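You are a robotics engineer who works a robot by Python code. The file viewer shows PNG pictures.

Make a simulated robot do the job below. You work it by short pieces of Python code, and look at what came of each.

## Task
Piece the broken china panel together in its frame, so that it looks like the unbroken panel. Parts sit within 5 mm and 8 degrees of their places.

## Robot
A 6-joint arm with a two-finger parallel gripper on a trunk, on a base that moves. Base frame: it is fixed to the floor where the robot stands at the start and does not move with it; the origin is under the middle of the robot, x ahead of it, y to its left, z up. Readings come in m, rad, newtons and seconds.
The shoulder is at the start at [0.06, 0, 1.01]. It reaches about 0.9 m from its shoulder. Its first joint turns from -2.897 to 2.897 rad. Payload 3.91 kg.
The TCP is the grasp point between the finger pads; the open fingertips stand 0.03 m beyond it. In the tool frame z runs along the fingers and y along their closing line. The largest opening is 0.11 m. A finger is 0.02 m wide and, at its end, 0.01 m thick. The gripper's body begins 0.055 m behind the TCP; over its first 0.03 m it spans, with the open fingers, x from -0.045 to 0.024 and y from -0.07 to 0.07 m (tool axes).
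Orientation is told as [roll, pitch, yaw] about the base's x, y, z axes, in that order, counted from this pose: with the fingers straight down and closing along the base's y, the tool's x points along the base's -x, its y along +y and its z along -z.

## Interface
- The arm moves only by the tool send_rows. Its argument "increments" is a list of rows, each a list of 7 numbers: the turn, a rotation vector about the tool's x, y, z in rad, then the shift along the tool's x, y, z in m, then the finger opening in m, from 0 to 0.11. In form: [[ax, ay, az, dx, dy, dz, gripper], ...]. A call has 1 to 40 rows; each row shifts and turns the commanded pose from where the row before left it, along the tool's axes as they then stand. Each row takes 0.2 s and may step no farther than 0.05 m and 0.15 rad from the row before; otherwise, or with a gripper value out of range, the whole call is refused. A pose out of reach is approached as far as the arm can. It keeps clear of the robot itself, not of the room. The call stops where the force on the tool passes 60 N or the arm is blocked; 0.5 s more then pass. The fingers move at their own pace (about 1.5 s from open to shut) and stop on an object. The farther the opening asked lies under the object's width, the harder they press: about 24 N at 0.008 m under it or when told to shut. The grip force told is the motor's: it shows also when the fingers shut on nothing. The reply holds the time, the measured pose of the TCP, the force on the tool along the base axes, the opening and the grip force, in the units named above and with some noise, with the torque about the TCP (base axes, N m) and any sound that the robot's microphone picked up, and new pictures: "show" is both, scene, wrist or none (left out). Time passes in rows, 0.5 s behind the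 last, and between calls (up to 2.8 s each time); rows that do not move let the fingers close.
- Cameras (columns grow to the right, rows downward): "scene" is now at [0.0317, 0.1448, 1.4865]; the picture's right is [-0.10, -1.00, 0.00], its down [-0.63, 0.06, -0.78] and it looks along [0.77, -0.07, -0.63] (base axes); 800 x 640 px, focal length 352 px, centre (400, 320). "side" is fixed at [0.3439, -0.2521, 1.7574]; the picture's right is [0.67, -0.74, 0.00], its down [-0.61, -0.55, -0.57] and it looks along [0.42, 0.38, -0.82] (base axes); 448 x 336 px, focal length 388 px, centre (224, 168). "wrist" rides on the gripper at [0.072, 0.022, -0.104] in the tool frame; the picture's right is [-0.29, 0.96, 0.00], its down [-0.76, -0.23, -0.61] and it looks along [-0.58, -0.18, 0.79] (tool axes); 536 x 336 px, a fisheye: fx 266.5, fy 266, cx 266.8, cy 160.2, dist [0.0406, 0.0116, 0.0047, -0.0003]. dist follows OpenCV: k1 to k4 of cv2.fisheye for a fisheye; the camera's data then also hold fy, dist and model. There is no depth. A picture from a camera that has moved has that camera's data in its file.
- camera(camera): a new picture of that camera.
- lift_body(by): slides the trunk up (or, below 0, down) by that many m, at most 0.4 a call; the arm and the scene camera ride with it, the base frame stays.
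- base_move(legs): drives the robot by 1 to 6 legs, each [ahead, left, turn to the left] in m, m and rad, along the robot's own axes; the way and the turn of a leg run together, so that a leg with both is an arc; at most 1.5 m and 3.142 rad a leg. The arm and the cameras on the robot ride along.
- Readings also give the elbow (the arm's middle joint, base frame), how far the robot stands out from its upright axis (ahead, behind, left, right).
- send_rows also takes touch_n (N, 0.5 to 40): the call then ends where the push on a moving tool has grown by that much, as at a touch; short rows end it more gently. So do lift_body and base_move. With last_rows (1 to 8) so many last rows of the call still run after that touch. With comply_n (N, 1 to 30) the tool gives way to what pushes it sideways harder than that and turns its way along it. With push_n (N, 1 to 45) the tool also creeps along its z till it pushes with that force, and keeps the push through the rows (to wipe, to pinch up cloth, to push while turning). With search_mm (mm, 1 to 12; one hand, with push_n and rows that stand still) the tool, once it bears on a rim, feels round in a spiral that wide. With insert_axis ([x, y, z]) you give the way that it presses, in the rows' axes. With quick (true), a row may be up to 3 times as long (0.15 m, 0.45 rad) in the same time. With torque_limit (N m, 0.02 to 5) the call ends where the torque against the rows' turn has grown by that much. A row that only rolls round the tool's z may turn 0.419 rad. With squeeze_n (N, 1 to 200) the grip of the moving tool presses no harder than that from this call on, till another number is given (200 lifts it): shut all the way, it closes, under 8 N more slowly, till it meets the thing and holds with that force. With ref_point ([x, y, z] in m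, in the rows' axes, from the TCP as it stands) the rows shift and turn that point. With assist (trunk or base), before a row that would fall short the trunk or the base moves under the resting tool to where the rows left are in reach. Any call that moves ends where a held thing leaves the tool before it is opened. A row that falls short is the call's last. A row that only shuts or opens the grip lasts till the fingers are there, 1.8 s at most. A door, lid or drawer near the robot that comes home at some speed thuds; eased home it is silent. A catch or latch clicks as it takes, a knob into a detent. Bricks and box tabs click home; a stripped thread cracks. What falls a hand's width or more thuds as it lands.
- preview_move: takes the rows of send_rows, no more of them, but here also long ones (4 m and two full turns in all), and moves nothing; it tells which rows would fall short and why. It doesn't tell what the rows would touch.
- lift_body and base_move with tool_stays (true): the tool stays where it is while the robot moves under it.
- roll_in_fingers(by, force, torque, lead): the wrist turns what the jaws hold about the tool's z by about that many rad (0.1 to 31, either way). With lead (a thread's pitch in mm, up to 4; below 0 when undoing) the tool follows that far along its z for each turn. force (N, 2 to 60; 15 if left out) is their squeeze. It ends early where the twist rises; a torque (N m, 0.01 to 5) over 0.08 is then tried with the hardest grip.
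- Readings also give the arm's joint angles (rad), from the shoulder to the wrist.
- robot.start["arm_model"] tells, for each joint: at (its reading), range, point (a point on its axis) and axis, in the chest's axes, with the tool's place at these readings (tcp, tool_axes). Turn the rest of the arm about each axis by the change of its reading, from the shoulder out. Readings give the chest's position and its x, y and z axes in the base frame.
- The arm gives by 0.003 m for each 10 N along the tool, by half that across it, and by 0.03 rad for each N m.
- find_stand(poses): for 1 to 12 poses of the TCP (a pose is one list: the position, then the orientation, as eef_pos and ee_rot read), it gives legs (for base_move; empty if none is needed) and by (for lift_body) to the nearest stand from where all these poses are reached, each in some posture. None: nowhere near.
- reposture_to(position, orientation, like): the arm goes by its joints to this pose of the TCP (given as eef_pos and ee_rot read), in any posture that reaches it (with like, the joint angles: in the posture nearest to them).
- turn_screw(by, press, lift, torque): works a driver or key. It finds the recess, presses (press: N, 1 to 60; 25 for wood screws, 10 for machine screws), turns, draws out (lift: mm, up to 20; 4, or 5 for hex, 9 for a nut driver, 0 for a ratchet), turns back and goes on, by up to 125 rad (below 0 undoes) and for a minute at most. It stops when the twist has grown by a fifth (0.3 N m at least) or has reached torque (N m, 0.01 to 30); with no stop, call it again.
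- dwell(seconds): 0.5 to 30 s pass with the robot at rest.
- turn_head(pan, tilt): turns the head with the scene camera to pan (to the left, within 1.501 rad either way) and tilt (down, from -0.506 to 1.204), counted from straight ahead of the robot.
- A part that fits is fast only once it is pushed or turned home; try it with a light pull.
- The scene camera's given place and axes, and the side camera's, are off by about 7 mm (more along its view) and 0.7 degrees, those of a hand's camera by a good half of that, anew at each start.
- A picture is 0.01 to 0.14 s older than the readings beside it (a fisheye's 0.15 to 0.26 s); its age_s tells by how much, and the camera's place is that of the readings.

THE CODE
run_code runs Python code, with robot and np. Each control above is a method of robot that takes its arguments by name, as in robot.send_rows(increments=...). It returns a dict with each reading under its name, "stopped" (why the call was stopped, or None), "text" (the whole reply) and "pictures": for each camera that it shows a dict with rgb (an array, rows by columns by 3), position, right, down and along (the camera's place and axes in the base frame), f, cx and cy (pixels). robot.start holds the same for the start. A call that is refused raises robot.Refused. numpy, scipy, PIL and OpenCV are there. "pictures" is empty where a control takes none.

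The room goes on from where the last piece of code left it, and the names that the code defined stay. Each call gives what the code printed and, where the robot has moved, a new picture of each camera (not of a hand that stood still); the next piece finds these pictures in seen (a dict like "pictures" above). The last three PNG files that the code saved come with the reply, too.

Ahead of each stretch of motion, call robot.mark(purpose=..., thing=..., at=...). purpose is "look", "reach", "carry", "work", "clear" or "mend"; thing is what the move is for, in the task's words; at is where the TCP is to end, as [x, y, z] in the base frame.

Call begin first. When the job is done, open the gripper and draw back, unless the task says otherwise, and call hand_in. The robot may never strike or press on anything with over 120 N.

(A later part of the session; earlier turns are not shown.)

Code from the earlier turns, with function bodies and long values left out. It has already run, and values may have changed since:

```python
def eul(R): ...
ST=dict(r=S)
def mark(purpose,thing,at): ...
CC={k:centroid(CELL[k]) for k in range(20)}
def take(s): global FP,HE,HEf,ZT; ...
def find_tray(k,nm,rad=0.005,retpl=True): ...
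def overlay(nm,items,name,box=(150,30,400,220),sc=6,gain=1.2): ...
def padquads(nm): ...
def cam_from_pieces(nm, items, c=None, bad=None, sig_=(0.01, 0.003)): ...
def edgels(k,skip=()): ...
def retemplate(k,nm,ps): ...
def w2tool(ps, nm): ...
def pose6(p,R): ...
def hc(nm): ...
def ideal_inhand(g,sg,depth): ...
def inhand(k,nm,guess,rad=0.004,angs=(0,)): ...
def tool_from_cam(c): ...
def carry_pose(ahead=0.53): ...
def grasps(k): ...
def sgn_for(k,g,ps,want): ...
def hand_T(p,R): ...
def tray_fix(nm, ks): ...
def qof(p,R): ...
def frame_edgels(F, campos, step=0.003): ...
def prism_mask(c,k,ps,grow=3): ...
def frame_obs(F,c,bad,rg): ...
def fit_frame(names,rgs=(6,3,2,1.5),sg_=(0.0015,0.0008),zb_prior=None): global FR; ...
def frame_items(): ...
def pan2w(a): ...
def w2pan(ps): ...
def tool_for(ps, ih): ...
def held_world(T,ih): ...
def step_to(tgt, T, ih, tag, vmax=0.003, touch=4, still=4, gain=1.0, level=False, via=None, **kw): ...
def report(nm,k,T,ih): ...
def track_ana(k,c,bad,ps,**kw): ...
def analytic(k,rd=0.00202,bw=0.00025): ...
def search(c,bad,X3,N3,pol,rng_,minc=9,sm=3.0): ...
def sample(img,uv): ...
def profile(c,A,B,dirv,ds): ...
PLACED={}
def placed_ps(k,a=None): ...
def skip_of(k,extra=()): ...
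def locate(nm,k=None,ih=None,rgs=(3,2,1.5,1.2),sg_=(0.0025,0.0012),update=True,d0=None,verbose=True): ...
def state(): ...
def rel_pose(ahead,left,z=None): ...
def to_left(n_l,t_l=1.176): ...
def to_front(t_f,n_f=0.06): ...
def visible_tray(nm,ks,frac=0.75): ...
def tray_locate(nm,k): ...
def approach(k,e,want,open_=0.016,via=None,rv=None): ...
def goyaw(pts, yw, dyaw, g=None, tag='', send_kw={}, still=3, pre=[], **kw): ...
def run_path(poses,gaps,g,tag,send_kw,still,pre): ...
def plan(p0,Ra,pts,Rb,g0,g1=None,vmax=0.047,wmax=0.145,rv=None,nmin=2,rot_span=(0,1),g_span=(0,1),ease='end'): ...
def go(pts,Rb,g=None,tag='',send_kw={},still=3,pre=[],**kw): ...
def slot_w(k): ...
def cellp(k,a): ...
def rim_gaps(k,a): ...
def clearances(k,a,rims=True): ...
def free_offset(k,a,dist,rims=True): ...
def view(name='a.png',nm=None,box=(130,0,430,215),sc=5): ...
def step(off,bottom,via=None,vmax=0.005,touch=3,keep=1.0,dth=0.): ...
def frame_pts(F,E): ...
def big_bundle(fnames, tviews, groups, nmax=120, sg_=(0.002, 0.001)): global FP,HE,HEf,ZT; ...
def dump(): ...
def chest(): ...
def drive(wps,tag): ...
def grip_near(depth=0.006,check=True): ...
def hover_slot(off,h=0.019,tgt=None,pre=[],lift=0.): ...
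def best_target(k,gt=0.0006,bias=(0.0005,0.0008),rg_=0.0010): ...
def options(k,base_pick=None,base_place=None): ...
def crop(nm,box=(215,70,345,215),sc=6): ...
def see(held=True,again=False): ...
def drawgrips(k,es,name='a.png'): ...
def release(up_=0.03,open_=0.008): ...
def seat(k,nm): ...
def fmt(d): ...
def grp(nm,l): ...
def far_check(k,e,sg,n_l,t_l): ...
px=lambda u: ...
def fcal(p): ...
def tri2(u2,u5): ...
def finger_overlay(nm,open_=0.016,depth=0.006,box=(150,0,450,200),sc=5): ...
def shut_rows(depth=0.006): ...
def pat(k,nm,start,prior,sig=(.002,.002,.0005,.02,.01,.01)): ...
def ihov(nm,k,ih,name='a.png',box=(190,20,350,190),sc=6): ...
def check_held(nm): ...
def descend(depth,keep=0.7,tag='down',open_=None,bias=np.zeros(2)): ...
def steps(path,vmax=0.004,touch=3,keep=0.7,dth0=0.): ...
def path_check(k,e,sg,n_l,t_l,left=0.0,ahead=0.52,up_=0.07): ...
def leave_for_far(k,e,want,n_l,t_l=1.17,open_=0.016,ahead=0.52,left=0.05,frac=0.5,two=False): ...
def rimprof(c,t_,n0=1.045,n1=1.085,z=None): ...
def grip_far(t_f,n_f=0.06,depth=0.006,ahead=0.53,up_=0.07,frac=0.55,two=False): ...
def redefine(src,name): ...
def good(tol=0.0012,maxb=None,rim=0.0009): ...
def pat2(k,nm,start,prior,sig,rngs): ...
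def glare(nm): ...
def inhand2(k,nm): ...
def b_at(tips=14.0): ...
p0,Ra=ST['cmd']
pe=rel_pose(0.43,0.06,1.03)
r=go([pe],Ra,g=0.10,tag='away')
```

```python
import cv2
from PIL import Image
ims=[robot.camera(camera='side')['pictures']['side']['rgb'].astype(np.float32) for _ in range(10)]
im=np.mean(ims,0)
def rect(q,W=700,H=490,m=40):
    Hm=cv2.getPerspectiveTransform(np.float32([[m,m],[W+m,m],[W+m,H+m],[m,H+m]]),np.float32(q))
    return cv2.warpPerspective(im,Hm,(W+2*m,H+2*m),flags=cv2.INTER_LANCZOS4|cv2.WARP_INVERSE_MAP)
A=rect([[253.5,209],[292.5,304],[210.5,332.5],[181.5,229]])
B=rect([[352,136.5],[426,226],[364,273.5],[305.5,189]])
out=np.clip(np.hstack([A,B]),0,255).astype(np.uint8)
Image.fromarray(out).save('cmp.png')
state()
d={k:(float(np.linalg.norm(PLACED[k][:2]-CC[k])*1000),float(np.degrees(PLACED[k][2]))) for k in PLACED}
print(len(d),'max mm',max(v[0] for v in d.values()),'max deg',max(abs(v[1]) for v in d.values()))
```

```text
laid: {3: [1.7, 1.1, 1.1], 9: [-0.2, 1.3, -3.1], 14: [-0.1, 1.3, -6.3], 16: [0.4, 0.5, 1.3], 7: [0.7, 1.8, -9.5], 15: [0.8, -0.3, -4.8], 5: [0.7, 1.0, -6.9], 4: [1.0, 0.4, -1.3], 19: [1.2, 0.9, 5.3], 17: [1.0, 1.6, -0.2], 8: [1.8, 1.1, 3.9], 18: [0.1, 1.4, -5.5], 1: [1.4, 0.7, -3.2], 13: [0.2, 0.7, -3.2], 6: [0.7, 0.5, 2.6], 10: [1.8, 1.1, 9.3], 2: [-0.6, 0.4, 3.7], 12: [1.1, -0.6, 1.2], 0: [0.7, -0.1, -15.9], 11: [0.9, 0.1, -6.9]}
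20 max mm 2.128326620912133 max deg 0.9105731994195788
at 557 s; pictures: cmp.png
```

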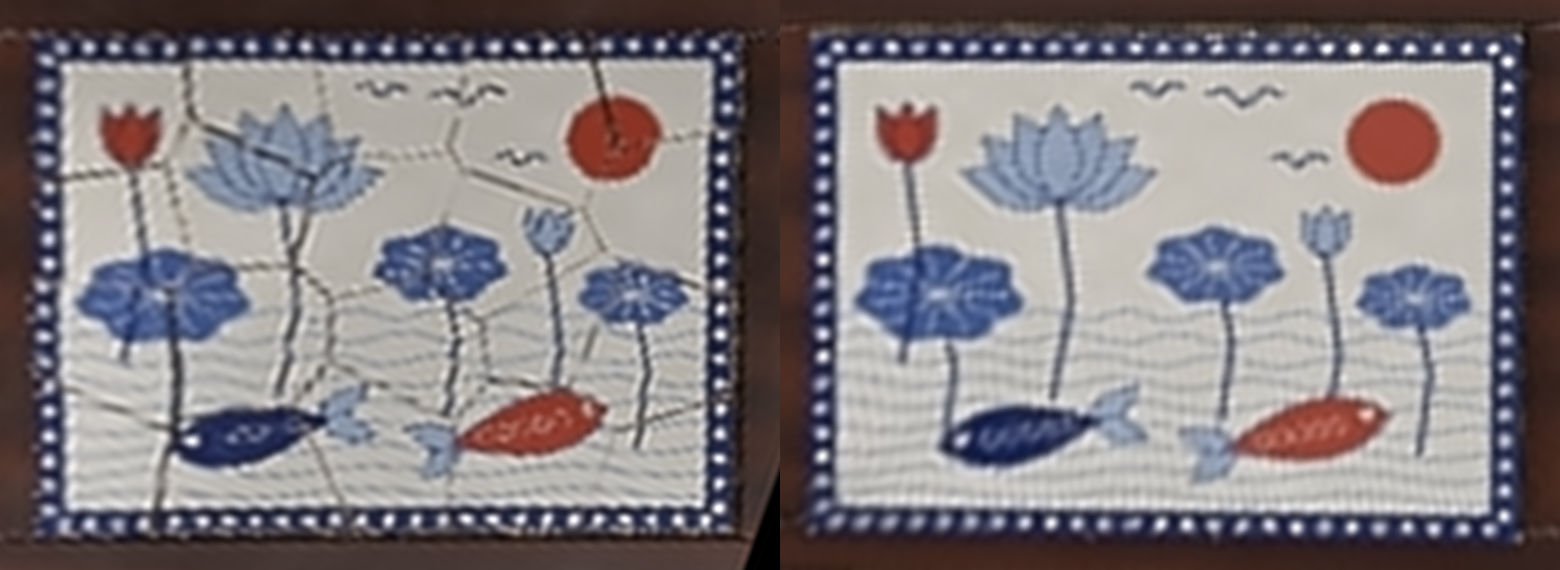

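Request:
hand_in()

```text
Handed in.
```

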